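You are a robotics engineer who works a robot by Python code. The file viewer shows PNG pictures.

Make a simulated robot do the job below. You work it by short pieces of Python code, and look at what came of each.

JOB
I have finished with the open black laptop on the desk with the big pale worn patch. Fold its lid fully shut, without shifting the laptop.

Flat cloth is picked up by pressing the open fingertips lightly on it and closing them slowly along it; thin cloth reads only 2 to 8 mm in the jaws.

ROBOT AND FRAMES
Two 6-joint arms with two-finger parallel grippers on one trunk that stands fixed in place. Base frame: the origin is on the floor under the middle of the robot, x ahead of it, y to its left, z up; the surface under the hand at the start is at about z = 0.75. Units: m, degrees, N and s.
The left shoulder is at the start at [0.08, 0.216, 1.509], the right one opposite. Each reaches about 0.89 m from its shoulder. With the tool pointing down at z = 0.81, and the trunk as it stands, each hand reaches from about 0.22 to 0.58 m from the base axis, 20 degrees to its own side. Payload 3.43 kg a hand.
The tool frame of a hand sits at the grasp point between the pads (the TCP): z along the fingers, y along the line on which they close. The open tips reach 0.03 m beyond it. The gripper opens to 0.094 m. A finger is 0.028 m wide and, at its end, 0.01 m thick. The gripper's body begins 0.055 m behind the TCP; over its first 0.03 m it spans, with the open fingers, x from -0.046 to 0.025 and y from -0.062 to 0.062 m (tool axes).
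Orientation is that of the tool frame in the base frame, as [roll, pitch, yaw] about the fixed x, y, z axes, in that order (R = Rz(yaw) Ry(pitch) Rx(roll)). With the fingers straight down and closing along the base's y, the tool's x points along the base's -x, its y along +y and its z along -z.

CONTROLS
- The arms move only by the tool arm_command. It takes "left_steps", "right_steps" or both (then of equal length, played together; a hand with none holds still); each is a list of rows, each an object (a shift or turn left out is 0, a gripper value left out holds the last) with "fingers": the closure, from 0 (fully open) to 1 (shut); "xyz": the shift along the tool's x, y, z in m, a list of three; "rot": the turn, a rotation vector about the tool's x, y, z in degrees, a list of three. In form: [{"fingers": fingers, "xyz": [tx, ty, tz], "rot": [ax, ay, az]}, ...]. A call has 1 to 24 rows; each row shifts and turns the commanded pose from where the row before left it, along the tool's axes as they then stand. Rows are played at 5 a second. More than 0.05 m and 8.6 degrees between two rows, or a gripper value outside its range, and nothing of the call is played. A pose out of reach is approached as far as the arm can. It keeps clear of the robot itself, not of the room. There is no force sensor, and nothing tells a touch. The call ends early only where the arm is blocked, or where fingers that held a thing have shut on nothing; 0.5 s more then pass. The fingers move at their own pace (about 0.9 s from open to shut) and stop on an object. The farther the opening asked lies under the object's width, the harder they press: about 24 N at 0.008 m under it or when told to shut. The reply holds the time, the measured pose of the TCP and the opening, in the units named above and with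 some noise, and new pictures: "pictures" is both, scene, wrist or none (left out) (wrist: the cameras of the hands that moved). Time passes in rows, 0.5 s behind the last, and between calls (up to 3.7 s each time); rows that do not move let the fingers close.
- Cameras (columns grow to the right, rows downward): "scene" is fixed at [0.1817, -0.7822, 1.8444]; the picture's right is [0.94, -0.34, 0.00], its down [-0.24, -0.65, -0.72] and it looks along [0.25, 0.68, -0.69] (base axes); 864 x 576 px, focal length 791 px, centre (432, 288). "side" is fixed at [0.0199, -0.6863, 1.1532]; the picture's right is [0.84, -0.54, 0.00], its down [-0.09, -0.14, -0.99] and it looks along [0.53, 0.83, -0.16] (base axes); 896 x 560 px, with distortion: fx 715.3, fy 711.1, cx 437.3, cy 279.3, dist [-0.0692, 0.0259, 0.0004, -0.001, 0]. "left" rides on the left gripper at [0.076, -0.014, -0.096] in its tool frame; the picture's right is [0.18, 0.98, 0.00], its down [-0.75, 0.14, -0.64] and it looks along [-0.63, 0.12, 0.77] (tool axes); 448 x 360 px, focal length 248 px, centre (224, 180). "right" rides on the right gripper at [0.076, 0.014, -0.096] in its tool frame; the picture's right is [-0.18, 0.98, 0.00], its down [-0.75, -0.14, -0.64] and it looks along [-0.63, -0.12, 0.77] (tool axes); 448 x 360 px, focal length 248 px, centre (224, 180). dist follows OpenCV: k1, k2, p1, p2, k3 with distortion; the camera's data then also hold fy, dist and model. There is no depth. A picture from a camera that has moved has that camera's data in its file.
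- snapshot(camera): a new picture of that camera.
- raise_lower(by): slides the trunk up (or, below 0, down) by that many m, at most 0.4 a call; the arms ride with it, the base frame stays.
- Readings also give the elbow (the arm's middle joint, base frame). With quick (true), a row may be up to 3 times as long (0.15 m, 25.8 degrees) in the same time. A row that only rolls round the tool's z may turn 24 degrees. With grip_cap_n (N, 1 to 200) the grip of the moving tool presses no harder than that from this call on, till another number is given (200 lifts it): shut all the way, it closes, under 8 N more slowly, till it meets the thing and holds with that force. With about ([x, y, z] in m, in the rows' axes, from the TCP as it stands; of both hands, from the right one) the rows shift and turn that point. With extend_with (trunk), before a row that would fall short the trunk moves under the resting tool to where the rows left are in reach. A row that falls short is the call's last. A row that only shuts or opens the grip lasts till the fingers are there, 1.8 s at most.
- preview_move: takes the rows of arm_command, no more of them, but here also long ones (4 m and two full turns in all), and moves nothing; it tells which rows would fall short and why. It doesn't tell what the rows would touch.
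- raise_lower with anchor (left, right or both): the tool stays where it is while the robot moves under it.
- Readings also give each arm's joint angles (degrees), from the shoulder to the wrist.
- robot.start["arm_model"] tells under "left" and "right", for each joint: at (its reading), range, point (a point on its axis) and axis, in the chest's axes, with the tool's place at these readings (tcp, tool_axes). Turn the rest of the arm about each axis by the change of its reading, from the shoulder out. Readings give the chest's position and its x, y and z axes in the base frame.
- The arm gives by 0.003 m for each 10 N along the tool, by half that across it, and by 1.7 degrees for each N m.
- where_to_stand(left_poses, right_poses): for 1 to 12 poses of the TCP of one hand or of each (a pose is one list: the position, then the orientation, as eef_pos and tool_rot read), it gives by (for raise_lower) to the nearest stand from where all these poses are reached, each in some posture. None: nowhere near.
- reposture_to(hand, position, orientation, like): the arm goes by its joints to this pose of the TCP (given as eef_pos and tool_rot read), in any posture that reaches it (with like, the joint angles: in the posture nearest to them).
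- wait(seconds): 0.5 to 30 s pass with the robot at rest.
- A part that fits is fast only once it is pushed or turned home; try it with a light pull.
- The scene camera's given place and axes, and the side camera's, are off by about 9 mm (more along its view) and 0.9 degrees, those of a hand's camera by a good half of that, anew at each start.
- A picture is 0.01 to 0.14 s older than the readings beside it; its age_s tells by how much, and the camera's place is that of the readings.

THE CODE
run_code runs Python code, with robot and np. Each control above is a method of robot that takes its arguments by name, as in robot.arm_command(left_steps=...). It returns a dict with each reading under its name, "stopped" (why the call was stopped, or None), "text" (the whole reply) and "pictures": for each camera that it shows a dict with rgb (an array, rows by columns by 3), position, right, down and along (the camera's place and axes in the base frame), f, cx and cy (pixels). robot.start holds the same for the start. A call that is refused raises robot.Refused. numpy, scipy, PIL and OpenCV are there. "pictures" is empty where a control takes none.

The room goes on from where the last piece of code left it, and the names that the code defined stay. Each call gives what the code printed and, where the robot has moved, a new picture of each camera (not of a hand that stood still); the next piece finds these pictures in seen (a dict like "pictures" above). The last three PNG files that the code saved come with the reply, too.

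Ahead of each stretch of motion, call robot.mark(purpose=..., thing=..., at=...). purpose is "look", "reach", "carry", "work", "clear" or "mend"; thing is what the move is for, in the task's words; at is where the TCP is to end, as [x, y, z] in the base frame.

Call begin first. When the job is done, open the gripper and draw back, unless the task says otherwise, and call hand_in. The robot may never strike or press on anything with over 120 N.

Request:
begin()

```text
The code runs in /workdir/runs/start0.
clock: 0.0
left_eef_pos: [0.6162, 0.2212, 1.1136]
left_tool_rot: [-180.0, 0.0, -180.0]
left_gripper_width: 0.0942
left_joint angles: [0.7, 33.4, 0.0, 80.2, 0.0, -113.6, -0.7]
left_elbow: [0.3129, 0.2143, 1.2255]
right_eef_pos: [0.6826, -0.2169, 1.1628]
right_tool_rot: [-179.9, 0.0, 179.9]
right_gripper_width: 0.0941
right_joint angles: [0.0, 47.4, 0.0, 63.1, 0.0, -110.6, 0.0]
right_elbow: [0.3679, -0.2157, 1.2888]
trunk travel left (down, up): [-0.84, 0.0]
chest position: [0.0005, -0.0002, 1.5091]
chest axes: [[1.0, 0.0, -0.0003], [0.0, 1.0, 0.0], [0.0003, 0.0, 1.0]]
at 0 s; pictures: scene, right, left, side
```

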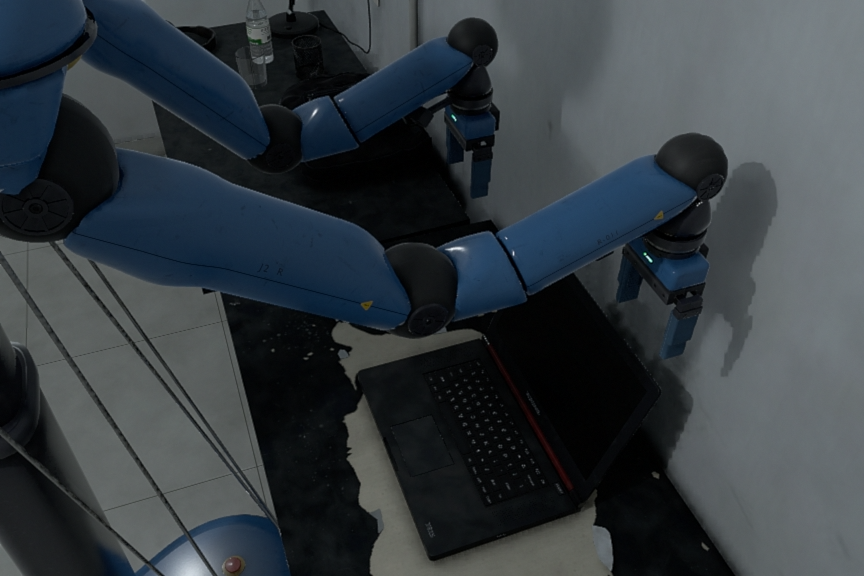

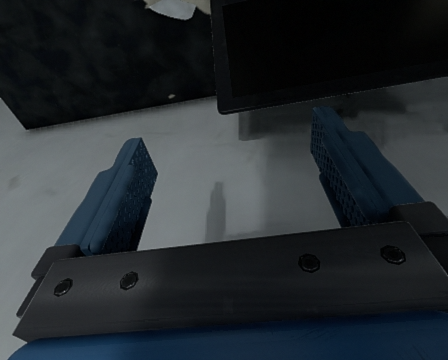

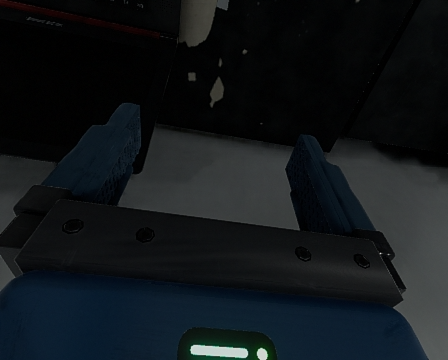

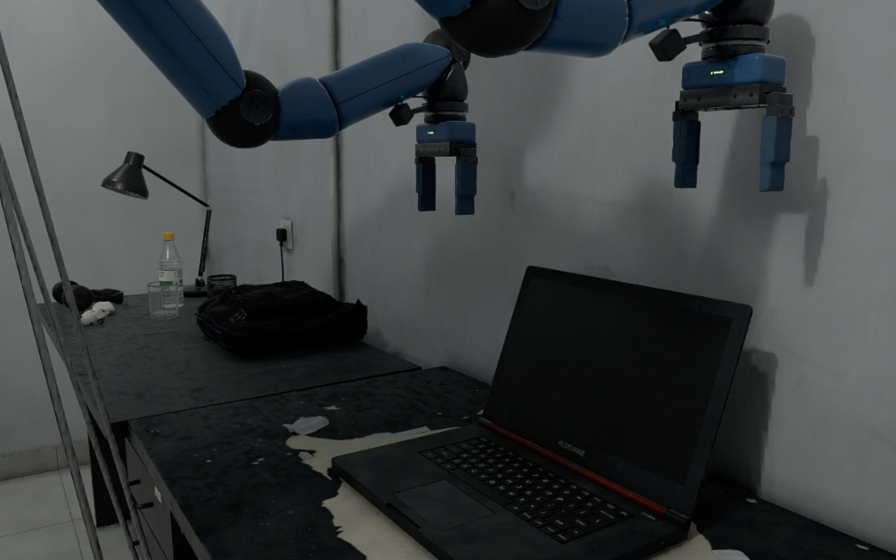

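```python
from PIL import Image
import cv2
print(robot.start.keys())
P=robot.start['pictures']
for k,v in P.items():
    print(k,{a:(b if a!='rgb' else b.shape) for a,b in v.items()})
def enh(rgb,g=0.55):
    return (255*(rgb/255.)**g).astype(np.uint8)
def crop(rgb,box,s,name,g=0.55):
    im=Image.fromarray(enh(rgb,g)).crop(box)
    im=im.resize((im.width*s,im.height*s),Image.BICUBIC); im.save(name)
crop(P['scene']['rgb'],(330,200,730,576),3,'a.png')
crop(P['side']['rgb'],(300,230,800,560),3,'b.png')
print(robot.start['arm_model'])
```

```text
dict_keys(['stopped', 'text', 'clock', 'left_eef_pos', 'left_tool_rot', 'left_gripper_width', 'left_joint angles', 'left_elbow', 'right_eef_pos', 'right_tool_rot', 'right_gripper_width', 'right_joint angles', 'right_elbow', 'trunk travel left (down, up)', 'chest position', 'chest axes', 'pictures', 'arm_model'])
scene {'position': array([ 0.1817, -0.7822,  1.8444]), 'right': array([ 0.9387, -0.3449,  0.    ]), 'down': array([-0.2378, -0.6472, -0.7243]), 'along': array([ 0.2498,  0.6798, -0.6895]), 'f': 791.3, 'cx': 432.0, 'cy': 288.0, 'age_s': 0.098, 'rgb': (576, 864, 3)}
right {'position': array([ 0.6068, -0.2023,  1.259 ]), 'right': array([1.845e-01, 9.828e-01, 5.000e-04]), 'down': array([ 0.7535, -0.1418,  0.6419]), 'along': array([ 0.631 , -0.1181, -0.7667]), 'f': 248.5, 'cx': 224.0, 'cy': 180.0, 'age_s': 0.055, 'rgb': (360, 448, 3)}
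left {'position': array([0.5395, 0.2076, 1.211 ]), 'right': array([-0.1846,  0.9828, -0.0012]), 'down': array([0.7535, 0.1423, 0.6418]), 'along': array([ 0.6309,  0.1176, -0.7668]), 'f': 248.5, 'cx': 224.0, 'cy': 180.0, 'age_s': 0.019, 'rgb': (360, 448, 3)}
side {'position': array([ 0.0199, -0.6863,  1.1532]), 'right': array([ 0.841, -0.541,  0.   ]), 'down': array([-0.0871, -0.1353, -0.987 ]), 'along': array([ 0.534 ,  0.8301, -0.1609]), 'f': 715.3, 'cx': 437.3, 'cy': 279.3, 'fy': 711.1, 'dist': array([-0.0692,  0.0259,  0.0004, -0.001 ,  0.    ]), 'model': 'radial', 'age_s': 0.058, 'rgb': (560, 896, 3)}
{'left': {'at': [0.7, 33.39, 0.0, 80.25, 0.0, -113.63, -0.7], 'range': [[-107.0, 107.0], [-66.0, 124.0], [0.0, 0.0], [2.0, 147.0], [-164.0, 164.0], [-115.0, 115.0], [-172.0, 172.0]], 'point': [[0.0795, 0.2156, 0.1021], [0.0795, 0.2156, 0.0002], [0.1394, 0.2164, -0.0905], [0.3099, 0.2184, -0.282], [0.4178, 0.2198, -0.2751], [0.6156, 0.2222, -0.1885], [0.6157, 0.2222, -0.2585]], 'axis': [[-0.0003, 0.0, 1.0], [0.0122, -0.9999, 0.0], [0.0, 0.0, 0.0], [0.0122, -0.9999, 0.0], [-0.9159, -0.0112, -0.4011], [0.0122, -0.9999, 0.0], [-0.0003, 0.0, 1.0]], 'slides': [False, False, False, False, False, False, False], 'tcp': [0.6157, 0.2222, -0.3935], 'tool_axes': [[-1.0, 0.0, -0.0003], [0.0, 1.0, 0.0], [0.0003, 0.0, -1.0]]}, 'right': {'at': [0.0, 47.45, 0.0, 63.11, 0.0, -110.56, 0.0], 'range': [[-107.0, 107.0], [-66.0, 124.0], [0.0, 0.0], [2.0, 147.0], [-164.0, 164.0], [-115.0, 115.0], [-172.0, 172.0]], 'point': [[0.0795, -0.2156, 0.1021], [0.0795, -0.2156, 0.0002], [0.1596, -0.2156, -0.0733], [0.3716, -0.2156, -0.2175], [0.4798, -0.2157, -0.2164], [0.6819, -0.2157, -0.1405], [0.6819, -0.2157, -0.2105]], 'axis': [[0.0003, 0.0, -1.0], [0.0, -1.0, 0.0], [0.0, 0.0, 0.0], [0.0, -1.0, 0.0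], [0.9362, 0.0, 0.3515], [0.0, -1.0, 0.0], [0.0003, 0.0, -1.0]], 'slides': [False, False, False, False, False, False, False], 'tcp': [0.682, -0.2157, -0.3455], 'tool_axes': [[-1.0, 0.0001, -0.0003], [0.0001, 1.0, 0.0], [0.0003, 0.0, -1.0]]}}
at 0 s; pictures: a.png, b.png
```

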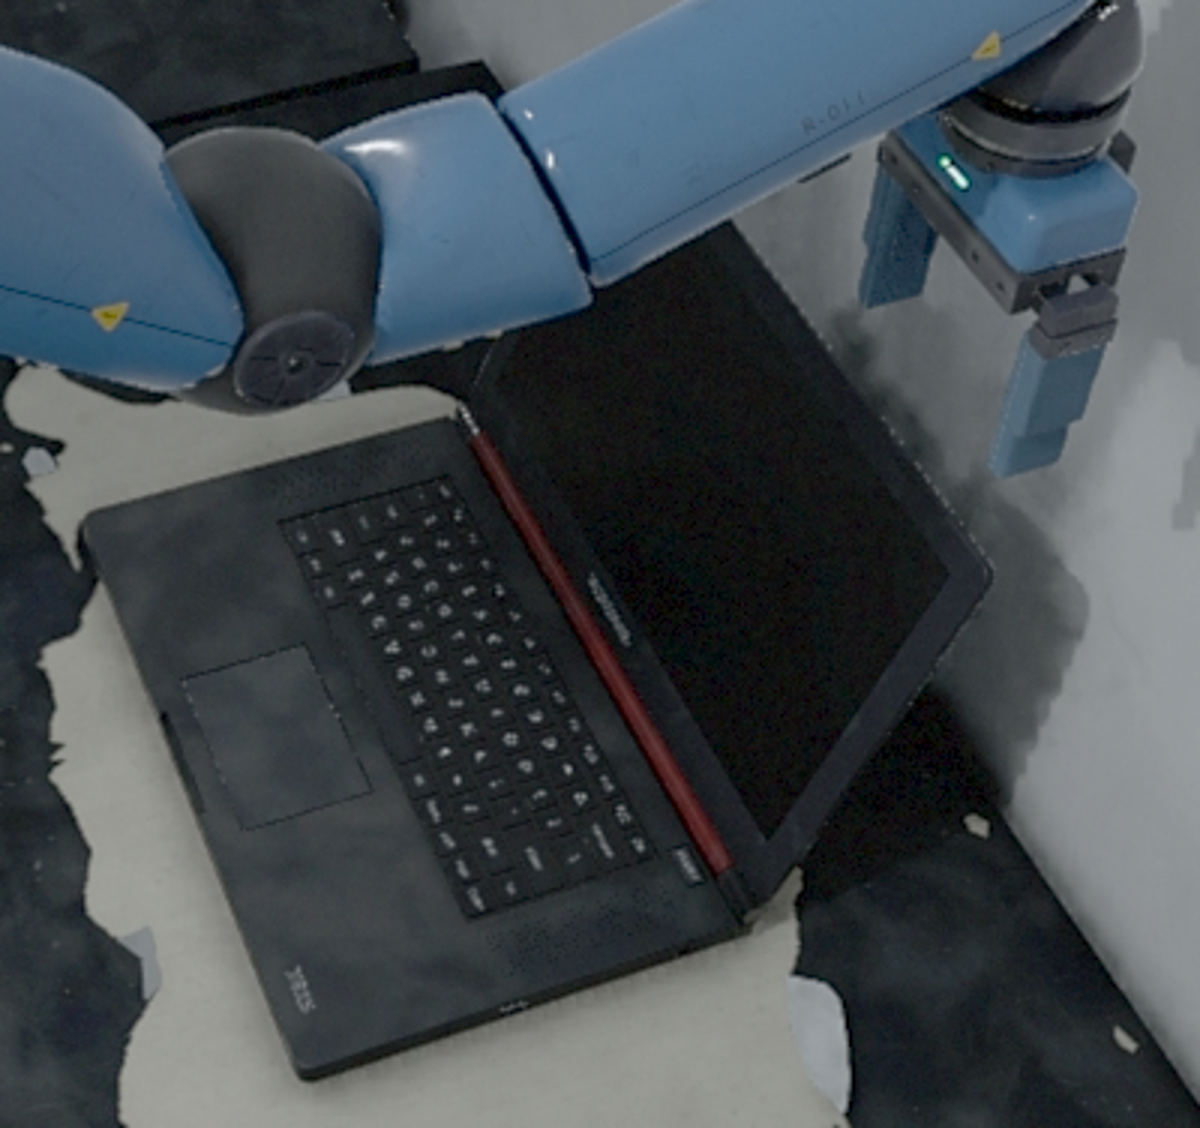

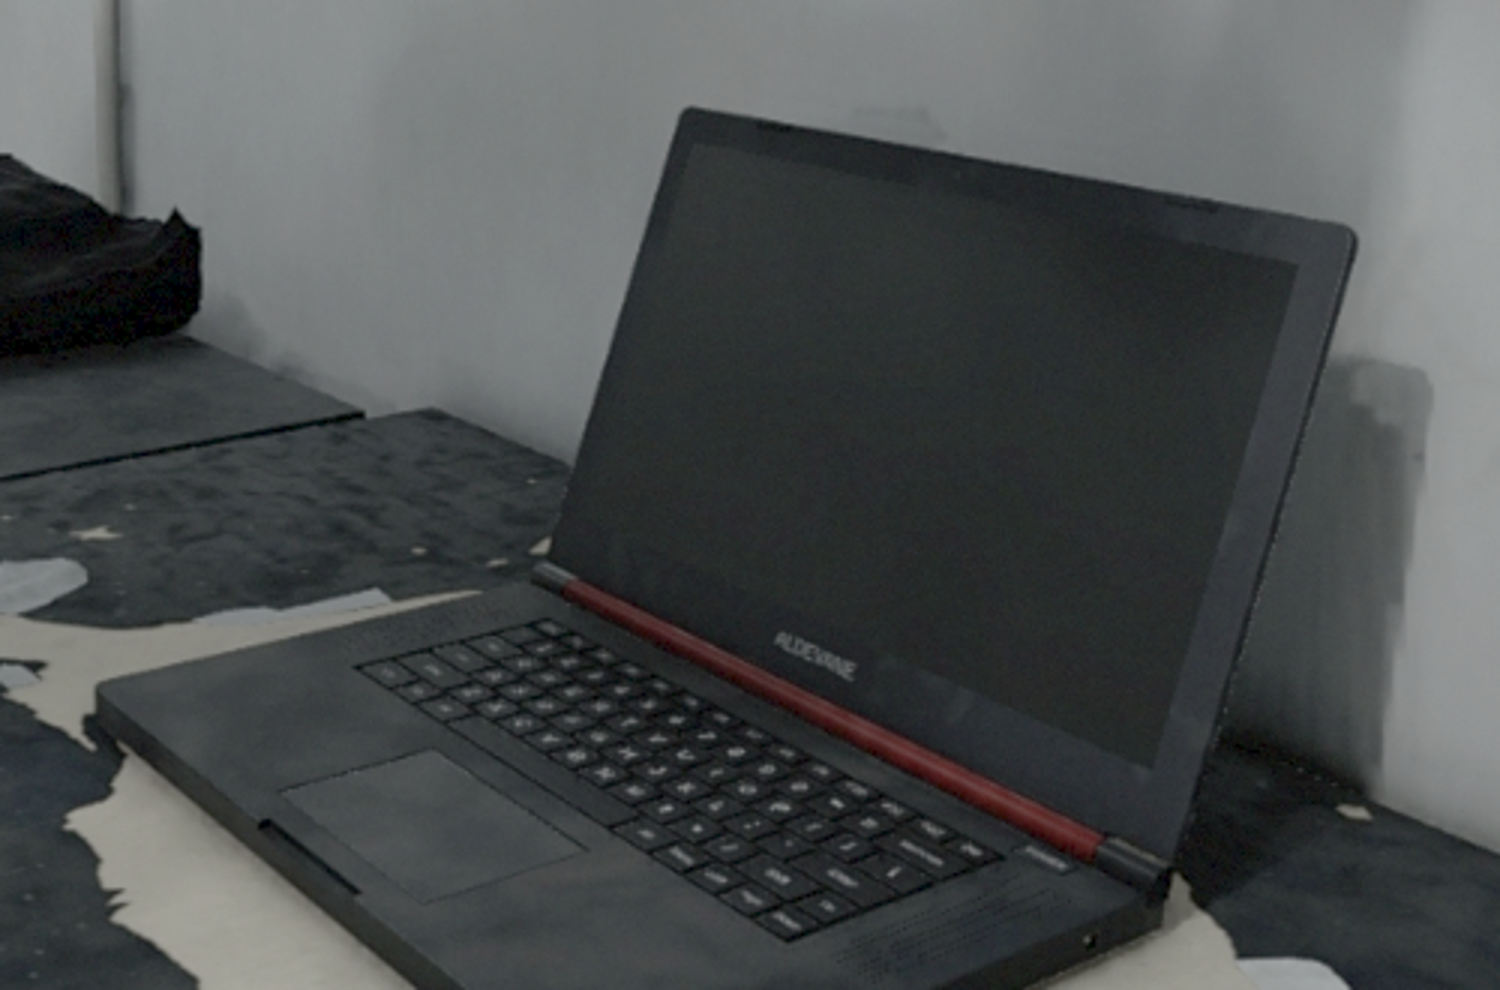

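```python
def ray(c,uv):
    u,v=uv
    fy=c.get('fy',c['f'])
    if 'dist' in c and c.get('dist') is not None:
        K=np.array([[c['f'],0,c['cx']],[0,fy,c['cy']],[0,0,1]])
        x,y=cv2.undistortPoints(np.array([[[u,v]]],float),K,np.array(c['dist']))[0,0]
    else:
        x,y=(u-c['cx'])/c['f'],(v-c['cy'])/fy
    d=c['right']*x+c['down']*y+c['along']
    return np.array(c['position']),d/np.linalg.norm(d)
def proj(c,p):
    q=np.array(p)-c['position']; x,y,z=q@c['right'],q@c['down'],q@c['along']
    x/=z;y/=z
    if c.get('dist') is not None:
        k1,k2,p1,p2,k3=c['dist']; r=x*x+y*y; m=1+k1*r+k2*r*r+k3*r**3
        x,y=x*m+2*p1*x*y+p2*(r+2*x*x),y*m+p1*(r+2*y*y)+2*p2*x*y
    return np.array([c['cx']+c['f']*x,c['cy']+c.get('fy',c['f'])*y])
def tri(rs):
    A=np.zeros((3,3));b=np.zeros(3)
    for o,d in rs:
        M=np.eye(3)-np.outer(d,d);A+=M;b+=M@o
    p=np.linalg.solve(A,b)
    return p,[np.linalg.norm(np.cross(p-o,d)) for o,d in rs]
sc=lambda u,v:(330+u/3,200+v/3)
sd=lambda u,v:(300+u/3,230+v/3)
F={'lidTR':(sc(992,572),sd(1355,230)),'redR':(sc(722,868),sd(1097,848)),'redL':(sc(478,437),sd(566,590)),
'baseFL':(sc(85,517),sd(97,686)),
'tp1':(sc(181,680),sd(283,792)),'tp2':(sc(303,645),sd(433,750)),'tp3':(sc(371,792),sd(586,849)),'tp4':(sc(246,829),sd(424,903)),
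'kb1':(sc(279,521),sd(355,666)),'kb2':(sc(447,476),sd(550,619)),'kb3':(sc(655,856),sd(1003,856)),'kb4':(sc(470,918),sd(788,941)),
'spot':(sc(977,825),sd(1354,812))}
for k,(a,b) in F.items():
    p,e=tri([ray(P['scene'],a),ray(P['side'],b)]);print(k,p.round(4),np.round(e,4))
crop(P['right']['rgb'],(0,0,448,260),3,'a.png')
crop(P['left']['rgb'],(0,0,448,260),3,'b.png',0.45)
crop(P['side']['rgb'],(380,20,830,240),3,'c.png')
```

```text
lidTR [ 0.7082 -0.2457  1.0014] [0.0027 0.0027]
redR [ 0.6108 -0.2264  0.7815] [0.0029 0.0029]
redL [0.6119 0.0932 0.7778] [0.0025 0.0025]
baseFL [0.3725 0.1107 0.7792] [0.0005 0.0005]
tp1 [ 0.389  -0.0211  0.7806] [0.0007 0.0007]
tp2 [ 0.4595 -0.0196  0.779 ] [0.0006 0.0006]
tp3 [ 0.4589 -0.1224  0.7808] [0.0018 0.0018]
tp4 [ 0.3901 -0.1209  0.7798] [0.0013 0.0013]
kb1 [0.4774 0.0697 0.7788] [0.0005 0.0005]
kb2 [0.5832 0.0695 0.7776] [0.001 0.001]
kb3 [ 0.583  -0.2069  0.7784] [0.0025 0.0025]
kb4 [ 0.4792 -0.2072  0.7782] [0.0024 0.0024]
spot [ 0.7608 -0.2344  0.7556] [0.0046 0.0046]
at 0 s; pictures: a.png, b.png, c.png
```

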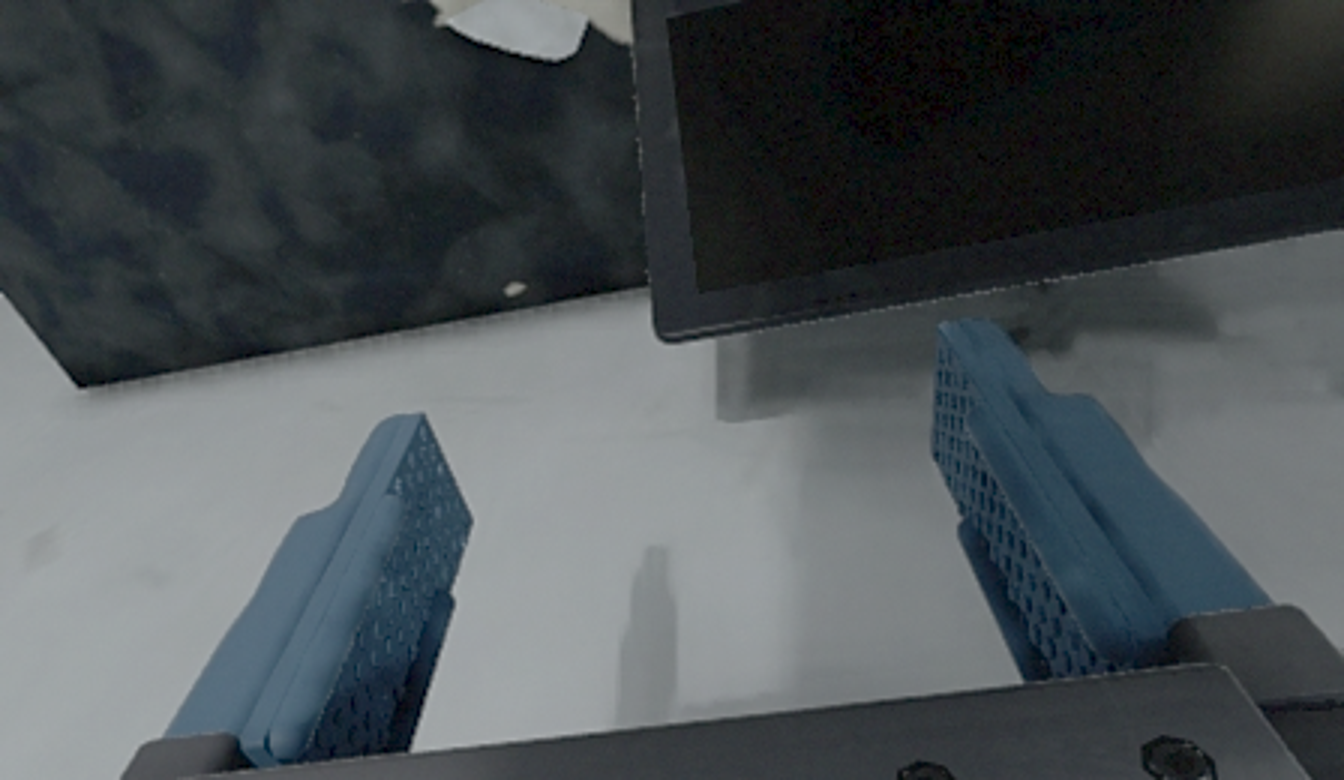

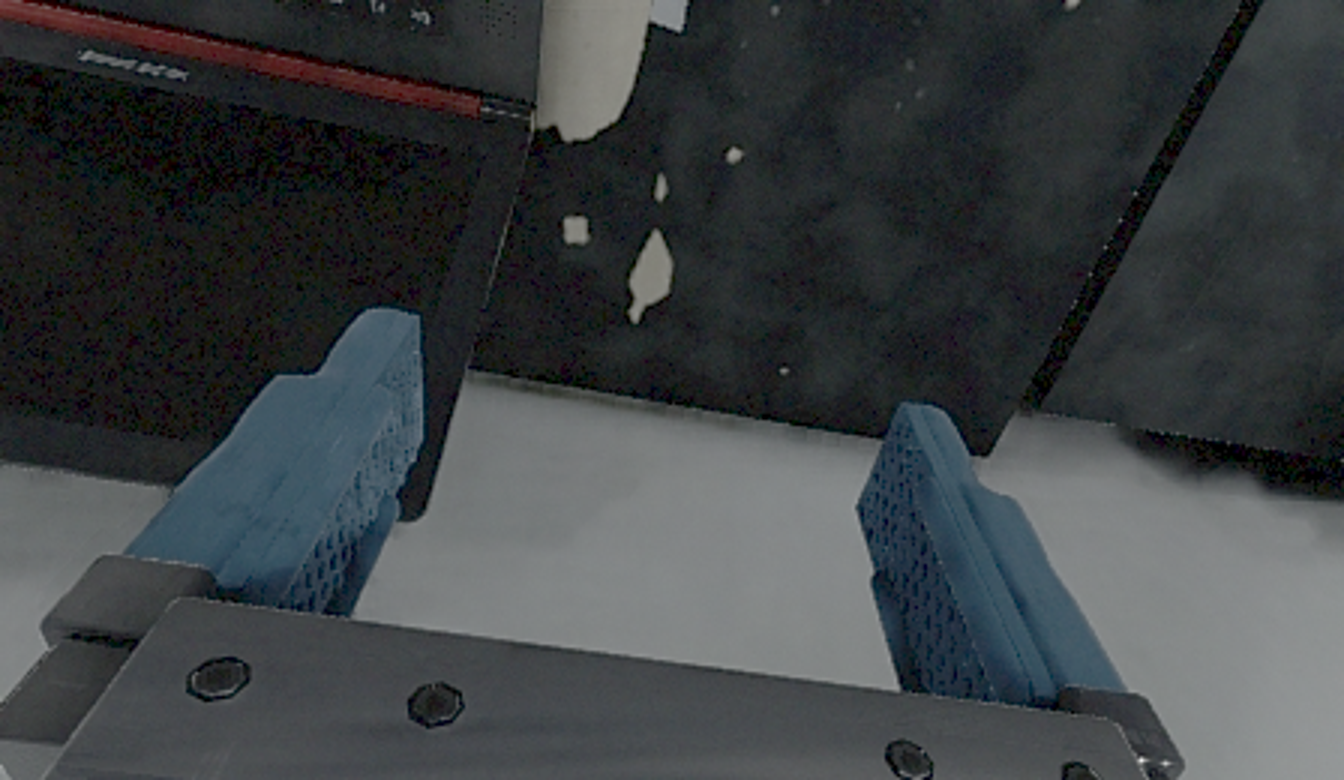

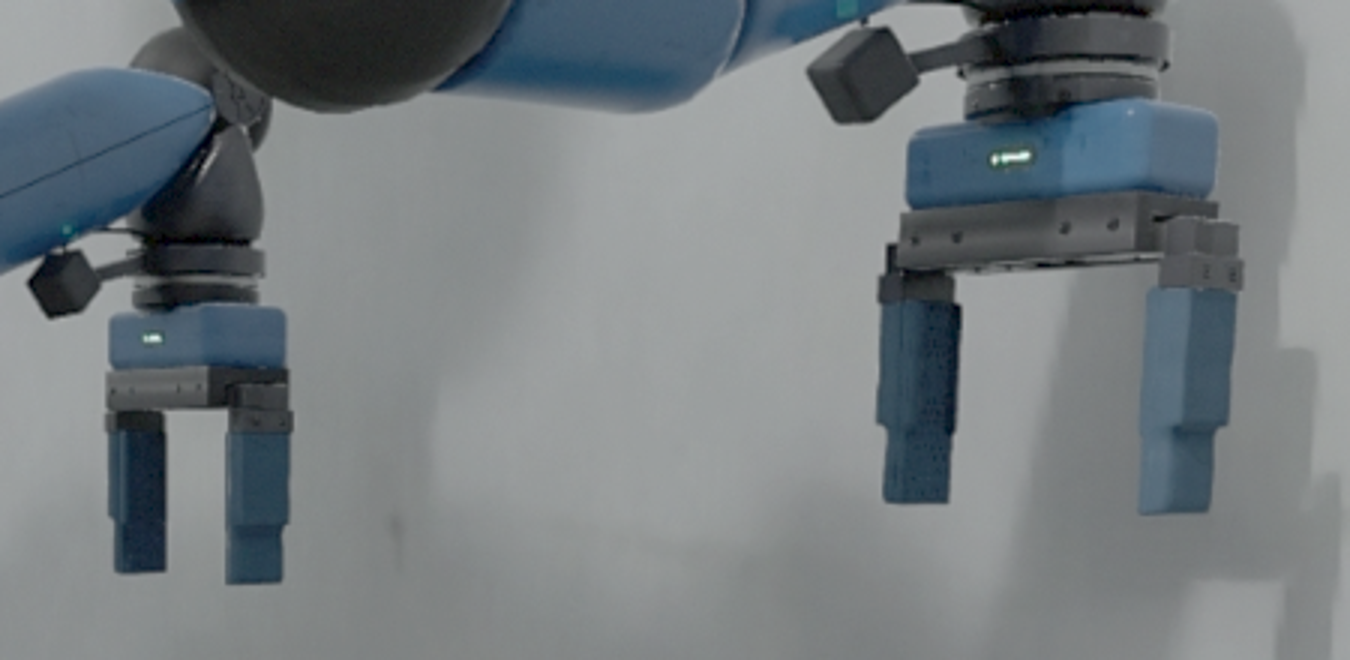

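```python
def onz(c,uv,z):
    o,d=ray(c,uv);return o+d*(z-o[2])/d[2]
h=lambda u,v:(u/3-1/3,v/3-1/3)
print('TR',tri([ray(P['scene'],sc(992,572)),ray(P['side'],sd(1355,230)),ray(P['right'],h(657,340))]))
print('TR right/side',tri([ray(P['side'],sd(1355,230)),ray(P['right'],h(657,340))]))
print('TL',tri([ray(P['side'],sd(685,106)),ray(P['left'],h(422,520))]))
print('redL',tri([ray(P['scene'],sc(478,437)),ray(P['side'],sd(566,590)),ray(P['left'],h(480,105))]))
for z in (0.75,0.755):
  print('desk back', onz(P['right'],h(80,387),z),onz(P['right'],h(645,287),z),onz(P['left'],h(470,368),z),onz(P['left'],h(988,456),z),
      onz(P['scene'],sc(1010,825),z),onz(P['scene'],sc(1195,1100),z),onz(P['scene'],sc(484,62),z),onz(P['side'],sd(432,408),z))
print('desk corner',tri([ray(P['scene'],sc(484,62)),ray(P['side'],sd(432,408)),ray(P['left'],h(988,456))]))
# fingertips
for hand in ('left','right'):
    t=np.array(robot.start[hand+'_eef_pos'])
    for sy in (-1,1):
        for sx in(-1,1):
            p=t+[sx*0.014,sy*0.052,-0.03]
            print(hand,sy,sx,((proj(P['side'],p)-[380,20])*3).round(),((proj(P['scene'],p)-[330,200])*3).round(),(proj(P[hand],p)*3).round())
for n,uv in {'FR':sc(302,1070),'FRbot':sc(308,1081),'BR':sc(748,922),'BL':sc(455,415)}.items(): print(n,onz(P['scene'],uv,0.779))
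```

```text
TR (array([ 0.72177567, -0.234734  ,  0.99401215]), [np.float64(0.008962631731177912), np.float64(0.0047405029434943805), np.float64(0.005850214476623186)])
TR right/side (array([ 0.72518307, -0.23092764,  0.99762903]), [np.float64(0.0006916665991510583), np.float64(0.0006916665991510166)])
TL (array([0.7221179 , 0.1484463 , 0.99833912]), [np.float64(0.0004138062237840788), np.float64(0.000413806223783937)])
redL (array([0.62885505, 0.11750135, 0.75957578]), [np.float64(0.010525613877881996), np.float64(0.007182857300617002), np.float64(0.0056529800352502066)])
desk back [ 0.79269789 -0.69481922  0.75      ] [ 0.79654473 -0.25741373  0.75      ] [0.79447791 0.11542158 0.75      ] [0.79563997 0.49097547 0.75      ] [ 0.78185999 -0.24232752  0.75      ] [ 0.78138873 -0.40829156  0.75      ] [0.77506737 0.45363463 0.75      ] [0.78126231 0.47237599 0.75      ]
desk back [ 0.79087178 -0.68998111  0.755     ] [ 0.79468084 -0.25687234  0.755     ] [0.79171242 0.11642134 0.755     ] [0.79286188 0.48790198 0.755     ] [ 0.77911803 -0.24479404  0.755     ] [ 0.77864893 -0.40999984  0.755     ] [0.77235644 0.44798846 0.755     ] [0.77182082 0.45800749 0.755     ]
desk corner (array([0.79266767, 0.48752541, 0.7389434 ]), [np.float64(0.015219852585478505), np.float64(0.005468355934234294), np.float64(0.010560498488189046)])
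left -1 -1 [228. 576.] [430. -42.] [396. 315.]
left -1 1 [275. 574.] [478. -53.] [403. 446.]
left 1 -1 [116. 565.] [ 360. -145.] [945. 410.]
left 1 1 [161. 563.] [ 406. -154.] [891. 521.]
right -1 -1 [1142.  498.] [998. 431.] [391. 410.]
right -1 1 [1190.  497.] [1057.  413.] [446. 522.]
right 1 -1 [887. 489.] [868. 264.] [945. 314.]
right 1 1 [936. 489.] [924. 249.] [938. 447.]
FR [ 0.37245124 -0.25755138  0.779     ]
FRbot [ 0.37321133 -0.26381981  0.779     ]
BR [ 0.61092294 -0.26019885  0.779     ]
BL [0.60693832 0.11143904 0.779     ]
at 0 s; pictures: none, as the robot has not moved
```

```python
AV={};poses=[]
for cam in ('scene','side','left','right'):
    ims=[]
    for i in range(5):
        r=robot.snapshot(camera=cam); ims.append(r['pictures'][cam]['rgb'].astype(float))
        if 'right_eef_pos' in r: poses.append(list(r['left_eef_pos'])+list(r['right_eef_pos']))
    AV[cam]=dict(r['pictures'][cam]);AV[cam]['rgb']=np.mean(ims,0)
    print(cam,AV[cam]['position'])
print(r['text']); print(np.mean(poses,0) if poses else None)
from PIL import ImageDraw
def tiles(items,name,half=20,s=8,cols=4,g=0.5):
    W=2*half*s; rows=(len(items)+cols-1)//cols
    out=Image.new('RGB',(W*cols,W*rows))
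    for i,(rgb,(u,v)) in enumerate(items):
        u,v=int(u),int(v)
        im=Image.fromarray(enh(rgb,g)).crop((u-half,v-half,u+half,v+half)).resize((W,W),Image.BICUBIC)
        d=ImageDraw.Draw(im)
        for k in range(-half,half+1):
            if (u+k)%5==0: d.line([((k+half)*s,0),((k+half)*s,6)],fill='yellow'); 
            if (u+k)%10==0: d.text(((k+half)*s-8,7),str(u+k),fill='yellow')
            if (v+k)%5==0: d.line([(0,(k+half)*s),(6,(k+half)*s)],fill='yellow')
            if (v+k)%10==0: d.text((8,(k+half)*s-5),str(v+k),fill='yellow')
        for a in range(-half,half+1):
            for b in range(-half,half+1):
                if (u+a)%10==0 and (v+b)%10==0: d.ellipse([(a+half)*s-1,(b+half)*s-1,(a+half)*s+1,(b+half)*s+1],fill='yellow')
        d.rectangle([0,0,W-1,W-1],outline='white')
        out.paste(im,((i%cols)*W,(i//cols)*W))
    out.save(name)
S=AV['scene']['rgb'];D=AV['side']['rgb']
tiles([(S,p) for p in [(672,352),(628,298),(479,192),(455,160),(655,390),(572,492),(487,343),(491,222),(360,372),(432,556),(655,475),(600,535)]],'a.png')
tiles([(D,p) for p in [(772,185),(685,183),(465,210),(427,207),(742,312),(676,515),(484,424),(440,368),(335,462),(532,272),(751,500),(730,548)]],'b.png')
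L=AV['left']['rgb'];R_=AV['right']['rgb']
tiles([(R_,(225,105)),(R_,(175,15)),(R_,(171,96)),(R_,(222,15)),(L,(165,38)),(L,(138,168)),(L,(332,145)),(L,(205,85))],'c.png')
```

```text
scene [ 0.1817 -0.7822  1.8444]
side [ 0.0199 -0.6863  1.1532]
left [0.5395 0.2076 1.211 ]
right [ 0.6068 -0.2023  1.259 ]
taken
None
at 0 s; pictures: a.png, b.png, c.png
```

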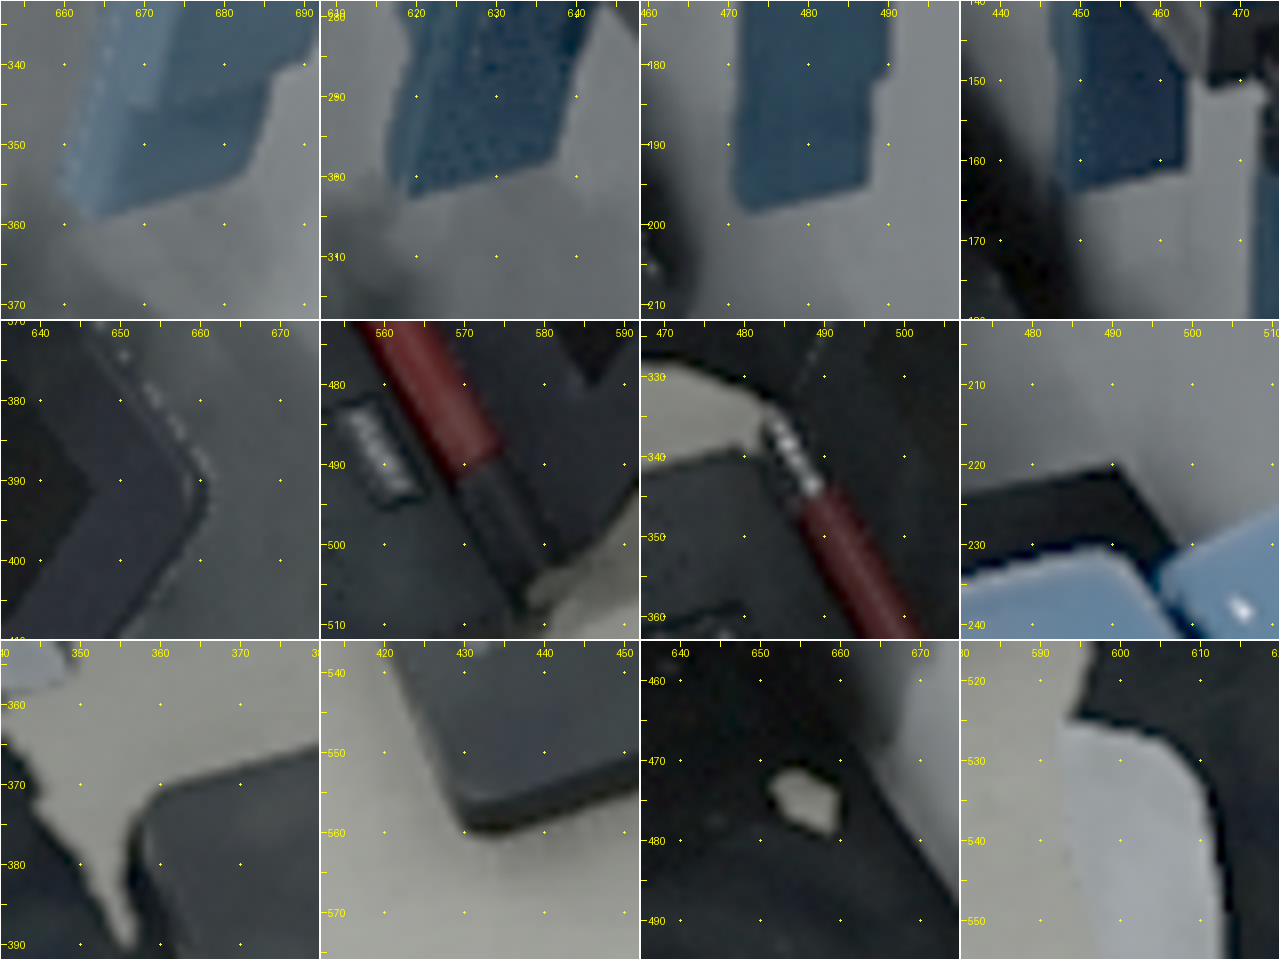

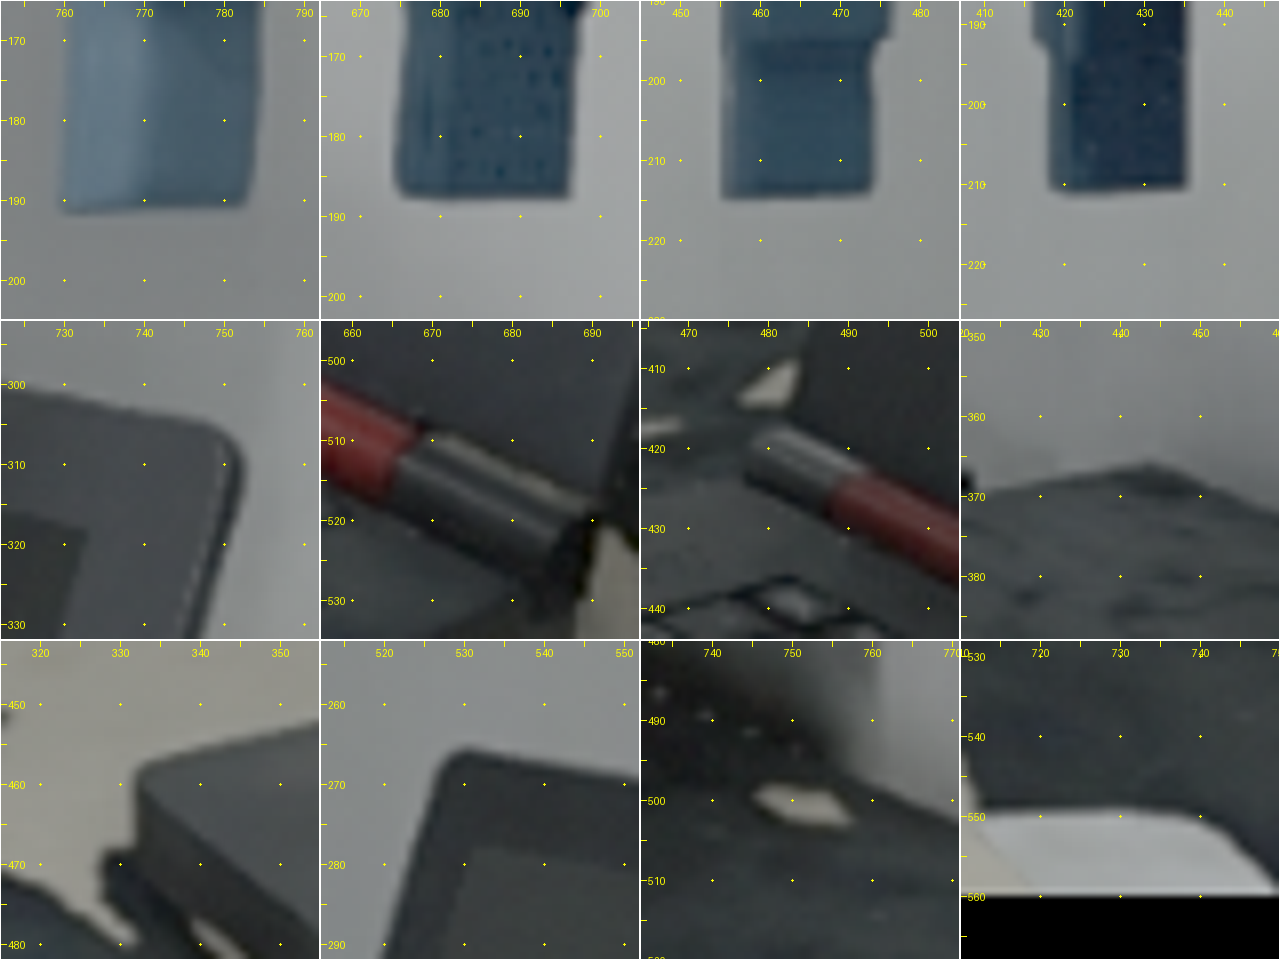

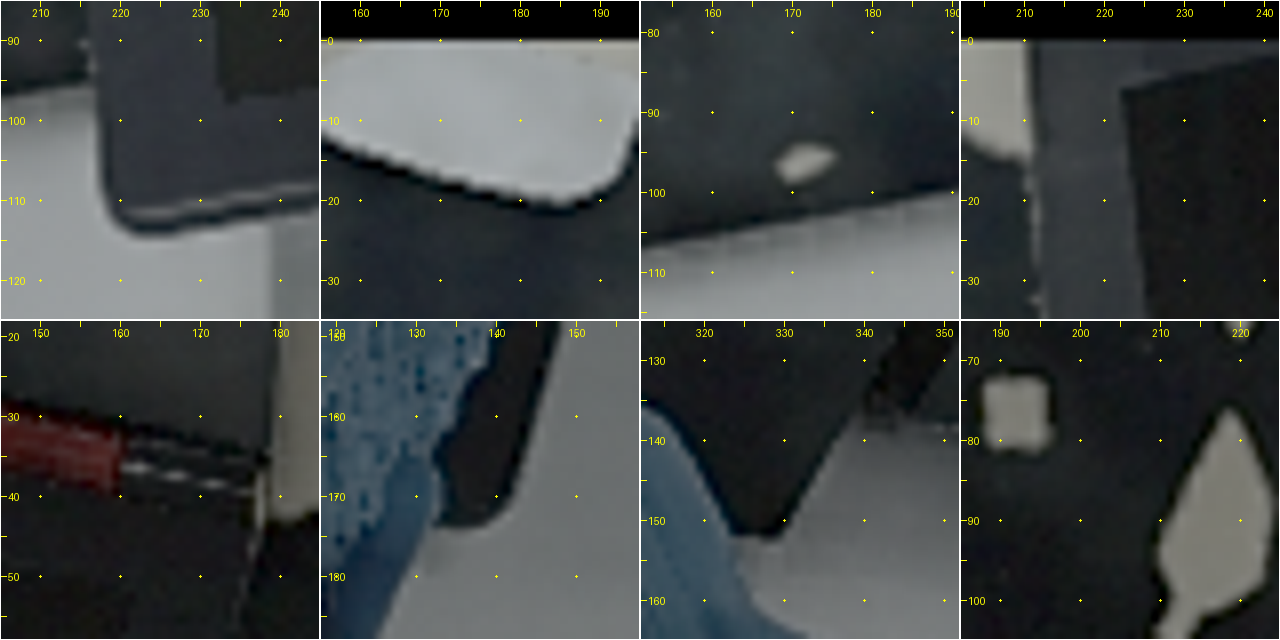

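```python
from scipy.spatial.transform import Rotation as Rot
from scipy.optimize import least_squares
tl=np.array(robot.start['left_eef_pos']);tr=np.array(robot.start['right_eef_pos'])
known=[]
for t,far,near in ((tr,((628.2,300.6),(688,188)),((672.8,356.8),(775,191.2))),(tl,((456,163),(428.3,211)),((479.8,197),(466.6,214.6)))):
    for c,uv in zip(('scene','side'),far): known.append((c,t+[0,0.047,-0.03],uv))
    for c,uv in zip(('scene','side'),near): known.append((c,t+[0,-0.056,-0.03],uv))
h=lambda u,v:(u/3,v/3)
for c,t,sy,a,b in (('right',tr,-1,(422,413),(472,520)),('right',tr,1,(938,322),(932,455)),('left',tl,-1,(420,314),(423,445)),('left',tl,1,(902,403),(857,510))):
    known.append((c,t+[-0.0135,sy*0.047,-0.03],h(*a)));known.append((c,t+[0.0135,sy*0.047,-0.03],h(*b)))
obs={k:{'scene':a,'side':b} for k,(a,b) in F.items() if k[:2] in('tp','kb')}
obs['spot']={'scene':(655.7,475.2),'side':(751.3,500.6)}
obs['scrTR']={'scene':(646.7,391.3),'side':(733,318.4),'right':(232.7,97.8)}
obs['scrBR']={'scene':(586,480.3),'side':sd(1153,768),'right':(222.3,6.2)}
obs['redR']={'scene':(572,490.2),'side':(666.5,513)}
obs['redL']={'scene':(489.3,345.5),'side':(490,425.8),'left':(160,35.3)}
obs['deskc']={'scene':(490.7,220),'side':(444,365.6),'left':(329.5,152.6)}
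obs['spot2']={'scene':sc(1126,1039),'right':(171.6,96.2)}
obs['lidTL']={'side':(528,266),'left':(141,173)}
obs['lidTR']={'scene':(661,390),'side':(751,307),'right':(219.5,113.3)}
obs['patch']={'scene':(593.3,525.3),'side':(712.5,549.5)}
cams=['scene','side','left','right'];names=list(obs)
def adj(c,x):
    c=dict(c);R=Rot.from_rotvec(x[3:]).as_matrix()
    c['position']=c['position']+x[:3]
    for k in('right','down','along'): c[k]=R@c[k]
    return c
X0=np.concatenate([np.zeros(24)]+[tri([ray(P[c],uv) for c,uv in obs[n].items()])[0] for n in names])
def res(X):
    C={c:adj(P[c],X[6*i:6*i+6]) for i,c in enumerate(cams)};r=[]
    for i,c in enumerate(cams):
        s=1 if i<2 else .55
        r+=list(X[6*i:6*i+3]/(0.007*s))+list(X[6*i+3:6*i+6]/np.radians(0.6*s))
    for c,p,uv in known: r+=list((proj(C[c],p)-uv)/(1.0 if c in('scene','side') else 2.0))
    pts={n:X[24+3*j:27+3*j] for j,n in enumerate(names)}
    for n in names:
        for c,uv in obs[n].items(): r+=list((proj(C[c],pts[n])-uv)/0.7)
    z=np.array([pts[n][2] for n in('spot','spot2','deskc','patch')]);r+=list((z-z.mean())/0.001)
    z=np.array([pts[n][2] for n in names if n[:2] in('tp','kb')]);r+=list((z-z.mean())/0.001)
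    return np.array(r)
sol=least_squares(res,X0,x_scale=0.01);X=sol.x
C={c:adj(P[c],X[6*i:6*i+6]) for i,c in enumerate(cams)}
cov=np.linalg.inv(sol.jac.T@sol.jac);sdv=np.sqrt(np.diag(cov))
print(sol.cost,len(sol.fun),np.abs(sol.fun).max())
for i,c in enumerate(cams):print(c,X[6*i:6*i+3].round(4),np.degrees(X[6*i+3:6*i+6]).round(2))
pts={n:X[24+3*j:27+3*j] for j,n in enumerate(names)}
for j,n in enumerate(names):print(n,pts[n].round(4),sdv[24+3*j:27+3*j].round(4))
zb=pts['tp1'][2];zd=pts['spot'][2]
for n,uv in {'FR':(429.5,557.5),'FL':(356.5,371),'BR':sc(748,922),'BL':sc(455,415)}.items(): print(n,onz(C['scene'],uv,zb))
print(onz(C['right'],h(80,387),zd),onz(C['right'],h(645,287),zd),onz(C['left'],h(470,368),zd))
```

```text
12.446986106367653 150 1.2299086345105934
scene [ 0.0023  0.0045 -0.0012] [ 0.64 -0.41 -0.08]
side [-0.0041  0.0026  0.0046] [-0.03 -0.06 -0.18]
left [-0.0008  0.0022  0.0033] [-0.25  0.01  0.15]
right [ 0.0006 -0.0022 -0.0037] [-0.12 -0.14  0.08]
tp1 [0.4048 0.011  0.7677] [0.0016 0.0023 0.002 ]
tp2 [0.4767 0.0111 0.7675] [0.0016 0.0022 0.002 ]
tp3 [ 0.4766 -0.0937  0.768 ] [0.0017 0.0019 0.002 ]
tp4 [ 0.4051 -0.0924  0.7673] [0.0016 0.002  0.002 ]
kb1 [0.4952 0.1032 0.7676] [0.0017 0.0024 0.002 ]
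kb2 [0.6037 0.1015 0.7676] [0.0019 0.0023 0.0019]
kb3 [ 0.6029 -0.1837  0.7679] [0.0019 0.0015 0.0019]
kb4 [ 0.4961 -0.1832  0.7672] [0.0017 0.0016 0.002 ]
spot [ 0.782  -0.2148  0.7481] [0.0023 0.0016 0.002 ]
scrTR [ 0.7141 -0.2149  0.9877] [0.0011 0.0008 0.0012]
scrBR [ 0.6466 -0.2151  0.8042] [0.0015 0.0012 0.0018]
redR [ 0.6313 -0.2059  0.7721] [0.0021 0.0017 0.0022]
redL [0.6323 0.123  0.7707] [0.0015 0.0016 0.0017]
deskc [0.7975 0.4959 0.7478] [0.0026 0.0032 0.0021]
spot2 [ 0.7841 -0.3493  0.748 ] [0.002  0.0016 0.0021]
lidTL [0.7215 0.1508 1.0016] [0.0013 0.001  0.0012]
lidTR [ 0.7228 -0.2307  1.003 ] [0.0011 0.0008 0.0011]
patch [ 0.6432 -0.26    0.7485] [0.0019 0.0015 0.002 ]
FR [ 0.38437456 -0.23324748  0.76770467]
FL [0.38526626 0.15000091 0.76770467]
BR [ 0.62953487 -0.23479646  0.76770467]
BL [0.62774725 0.14717524 0.76770467]
[ 0.79608291 -0.69740657  0.74810121] [ 0.79887551 -0.25974872  0.74810121] [0.79756275 0.11578745 0.74810121]
at 0 s; pictures: none, as the robot has not moved
```

```python
H=np.array([0.634,0.770]);LL=0.2495;TH=0.006;Y=-0.085;FW=0.0135
def Rt(a):
    a=np.radians(a);return np.array([[-np.cos(a),0,np.sin(a)],[0,1,0],[-np.sin(a),0,-np.cos(a)]])
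def uw(th):
    t=np.radians(th);return np.array([-np.cos(t),np.sin(t)]),np.array([np.sin(t),np.cos(t)])
def contact(th,a,s,gap=0):
    u,w=uw(th);R=Rt(a);xt=R[[0,2],0];zt=R[[0,2],2]
    if th>90-a: p=H+LL*u+TH*w-(FW+gap)*xt-(0.03-s)*zt
    else: p=H+(LL-s)*u+(TH+gap)*w-FW*xt-0.03*zt
    return np.array([p[0],Y,p[1]]),R
def rows(cur,poses):
    out=[];p,R=cur
    for q,Q in poses:
        out.append({'xyz':[float(x) for x in R.T@(q-p)],'rot':[float(x) for x in Rot.from_matrix(R.T@Q).as_rotvec(degrees=True)]});p,R=q,Q
    return out
cur=(np.array([0.6826,-0.2164,1.1633]),Rt(0))
A0=25
pe,_=contact(110.2,A0,0.029,gap=0.011)
c1=cur[0]+[0.03,0.06,-0.025];c2=pe+[-0.008,0,0.075]
app=[]
N=12
for i in range(1,N+1):
    t=i/N;t=0.5-0.5*np.cos(np.pi*t)
    p=(1-t)**3*cur[0]+3*(1-t)**2*t*c1+3*(1-t)*t*t*c2+t**3*pe
    app.append((p,Rt(A0*(1-(1-t)**1.5))))
u,w=uw(110.2);E=H+LL*u+TH*w
for p,R in app:
    tip=p+R@[FW,0,0.03];wr=p-0.205*R[:,2]
    print(p.round(3),'tip-edge',(tip[[0,2]]-E).round(3),'front',(p+R@[-FW,0,0.03])[0].round(3),(p+R@[-0.046,0,-0.055])[0].round(3),'reach',np.linalg.norm(wr-[0.08,-0.216,1.509]).round(3))
print(robot.preview_move(right_steps=rows(cur,app))['text'])
def arcpose(th,gap=0):
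    a=A0*min(1,th/110.2);s=np.interp(th,[0,72,110.2],[0.021,0.022,0.029])
    return contact(th,a,s,gap)
arc=[arcpose(t) for t in np.linspace(110,0,12)]
for p,R in arc: print(p.round(3))
print(robot.preview_move(right_steps=rows(cur,app+arc))['text'])
```

```text
[ 0.684 -0.213  1.162] tip-edge [-0.055  0.13 ] front 0.698 0.73 reach 0.618
[ 0.689 -0.204  1.158] tip-edge [-0.049  0.125] front 0.703 0.732 reach 0.617
[ 0.696 -0.19   1.151] tip-edge [-0.041  0.118] front 0.712 0.736 reach 0.617
[ 0.704 -0.171  1.14 ] tip-edge [-0.03   0.106] front 0.722 0.741 reach 0.618
[ 0.714 -0.149  1.125] tip-edge [-0.019  0.091] front 0.734 0.747 reach 0.621
[ 0.723 -0.128  1.107] tip-edge [-0.007  0.072] front 0.745 0.752 reach 0.627
[ 0.732 -0.11   1.086] tip-edge [0.003 0.052] front 0.754 0.757 reach 0.636
[ 0.738 -0.097  1.065] tip-edge [0.011 0.03 ] front 0.762 0.76 reach 0.646
[ 0.743 -0.089  1.045] tip-edge [0.017 0.01 ] front 0.767 0.763 reach 0.656
[ 0.746 -0.086  1.028] tip-edge [ 0.02  -0.007] front 0.77 0.765 reach 0.664
[ 0.747 -0.085  1.017] tip-edge [ 0.022 -0.018] front 0.772 0.766 reach 0.669
[ 0.748 -0.085  1.013] tip-edge [ 0.022 -0.022] front 0.772 0.766 reach 0.671
every row is in reach
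[ 0.737 -0.085  1.009]
[ 0.695 -0.085  1.023]
[ 0.651 -0.085  1.029]
[ 0.607 -0.085  1.027]
[ 0.567 -0.085  1.018]
[ 0.531 -0.085  1.002]
[ 0.5   -0.085  0.98 ]
[ 0.472 -0.085  0.953]
[ 0.449 -0.085  0.921]
[ 0.433 -0.085  0.885]
[ 0.422 -0.085  0.846]
[ 0.419 -0.085  0.806]
every row is in reach
at 0 s; pictures: scene, side
```

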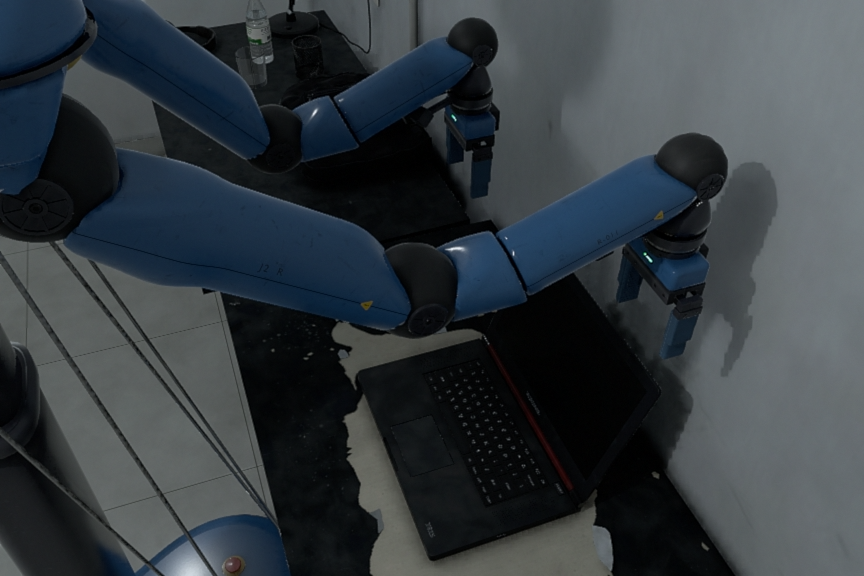

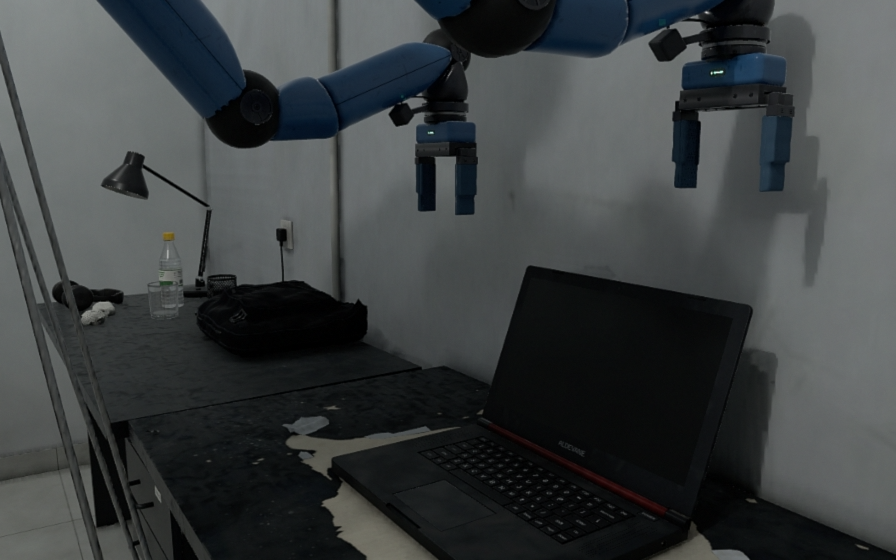

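```python
robot.mark(purpose='reach',thing='lid of the black laptop',at=[float(x) for x in app[-1][0]])
r=robot.arm_command(right_steps=rows(cur,app));cur=app[-1]
print(r['text']);print(cur[0])
```

```text
clock: 2.8
left_eef_pos: [0.6166, 0.2213, 1.1131]
left_tool_rot: [-180.0, 0.0, -180.0]
left_gripper_width: 0.0942
left_joint angles: [0.7, 33.4, 0.0, 80.1, 0.0, -113.5, -0.7]
left_elbow: [0.3118, 0.2175, 1.2244]
right_eef_pos: [0.7476, -0.0847, 1.0125]
right_tool_rot: [179.9, 24.9, 179.7]
right_gripper_width: 0.0941
right_joint angles: [-12.7, 46.3, 0.0, 34.7, -6.4, -56.9, 15.3]
right_elbow: [0.3631, -0.1527, 1.2864]
right joints allow a turn about the tool's z of: [150.0, -180.0]
trunk travel left (down, up): [-0.84, 0.0]
chest position: [0.0006, -0.0001, 1.5091]
chest axes: [[1.0, 0.0, -0.0004], [0.0, 1.0, -0.0001], [0.0004, 0.0001, 1.0]]
[ 0.74756478 -0.085       1.01334268]
at 3 s; pictures: scene, right, side
```

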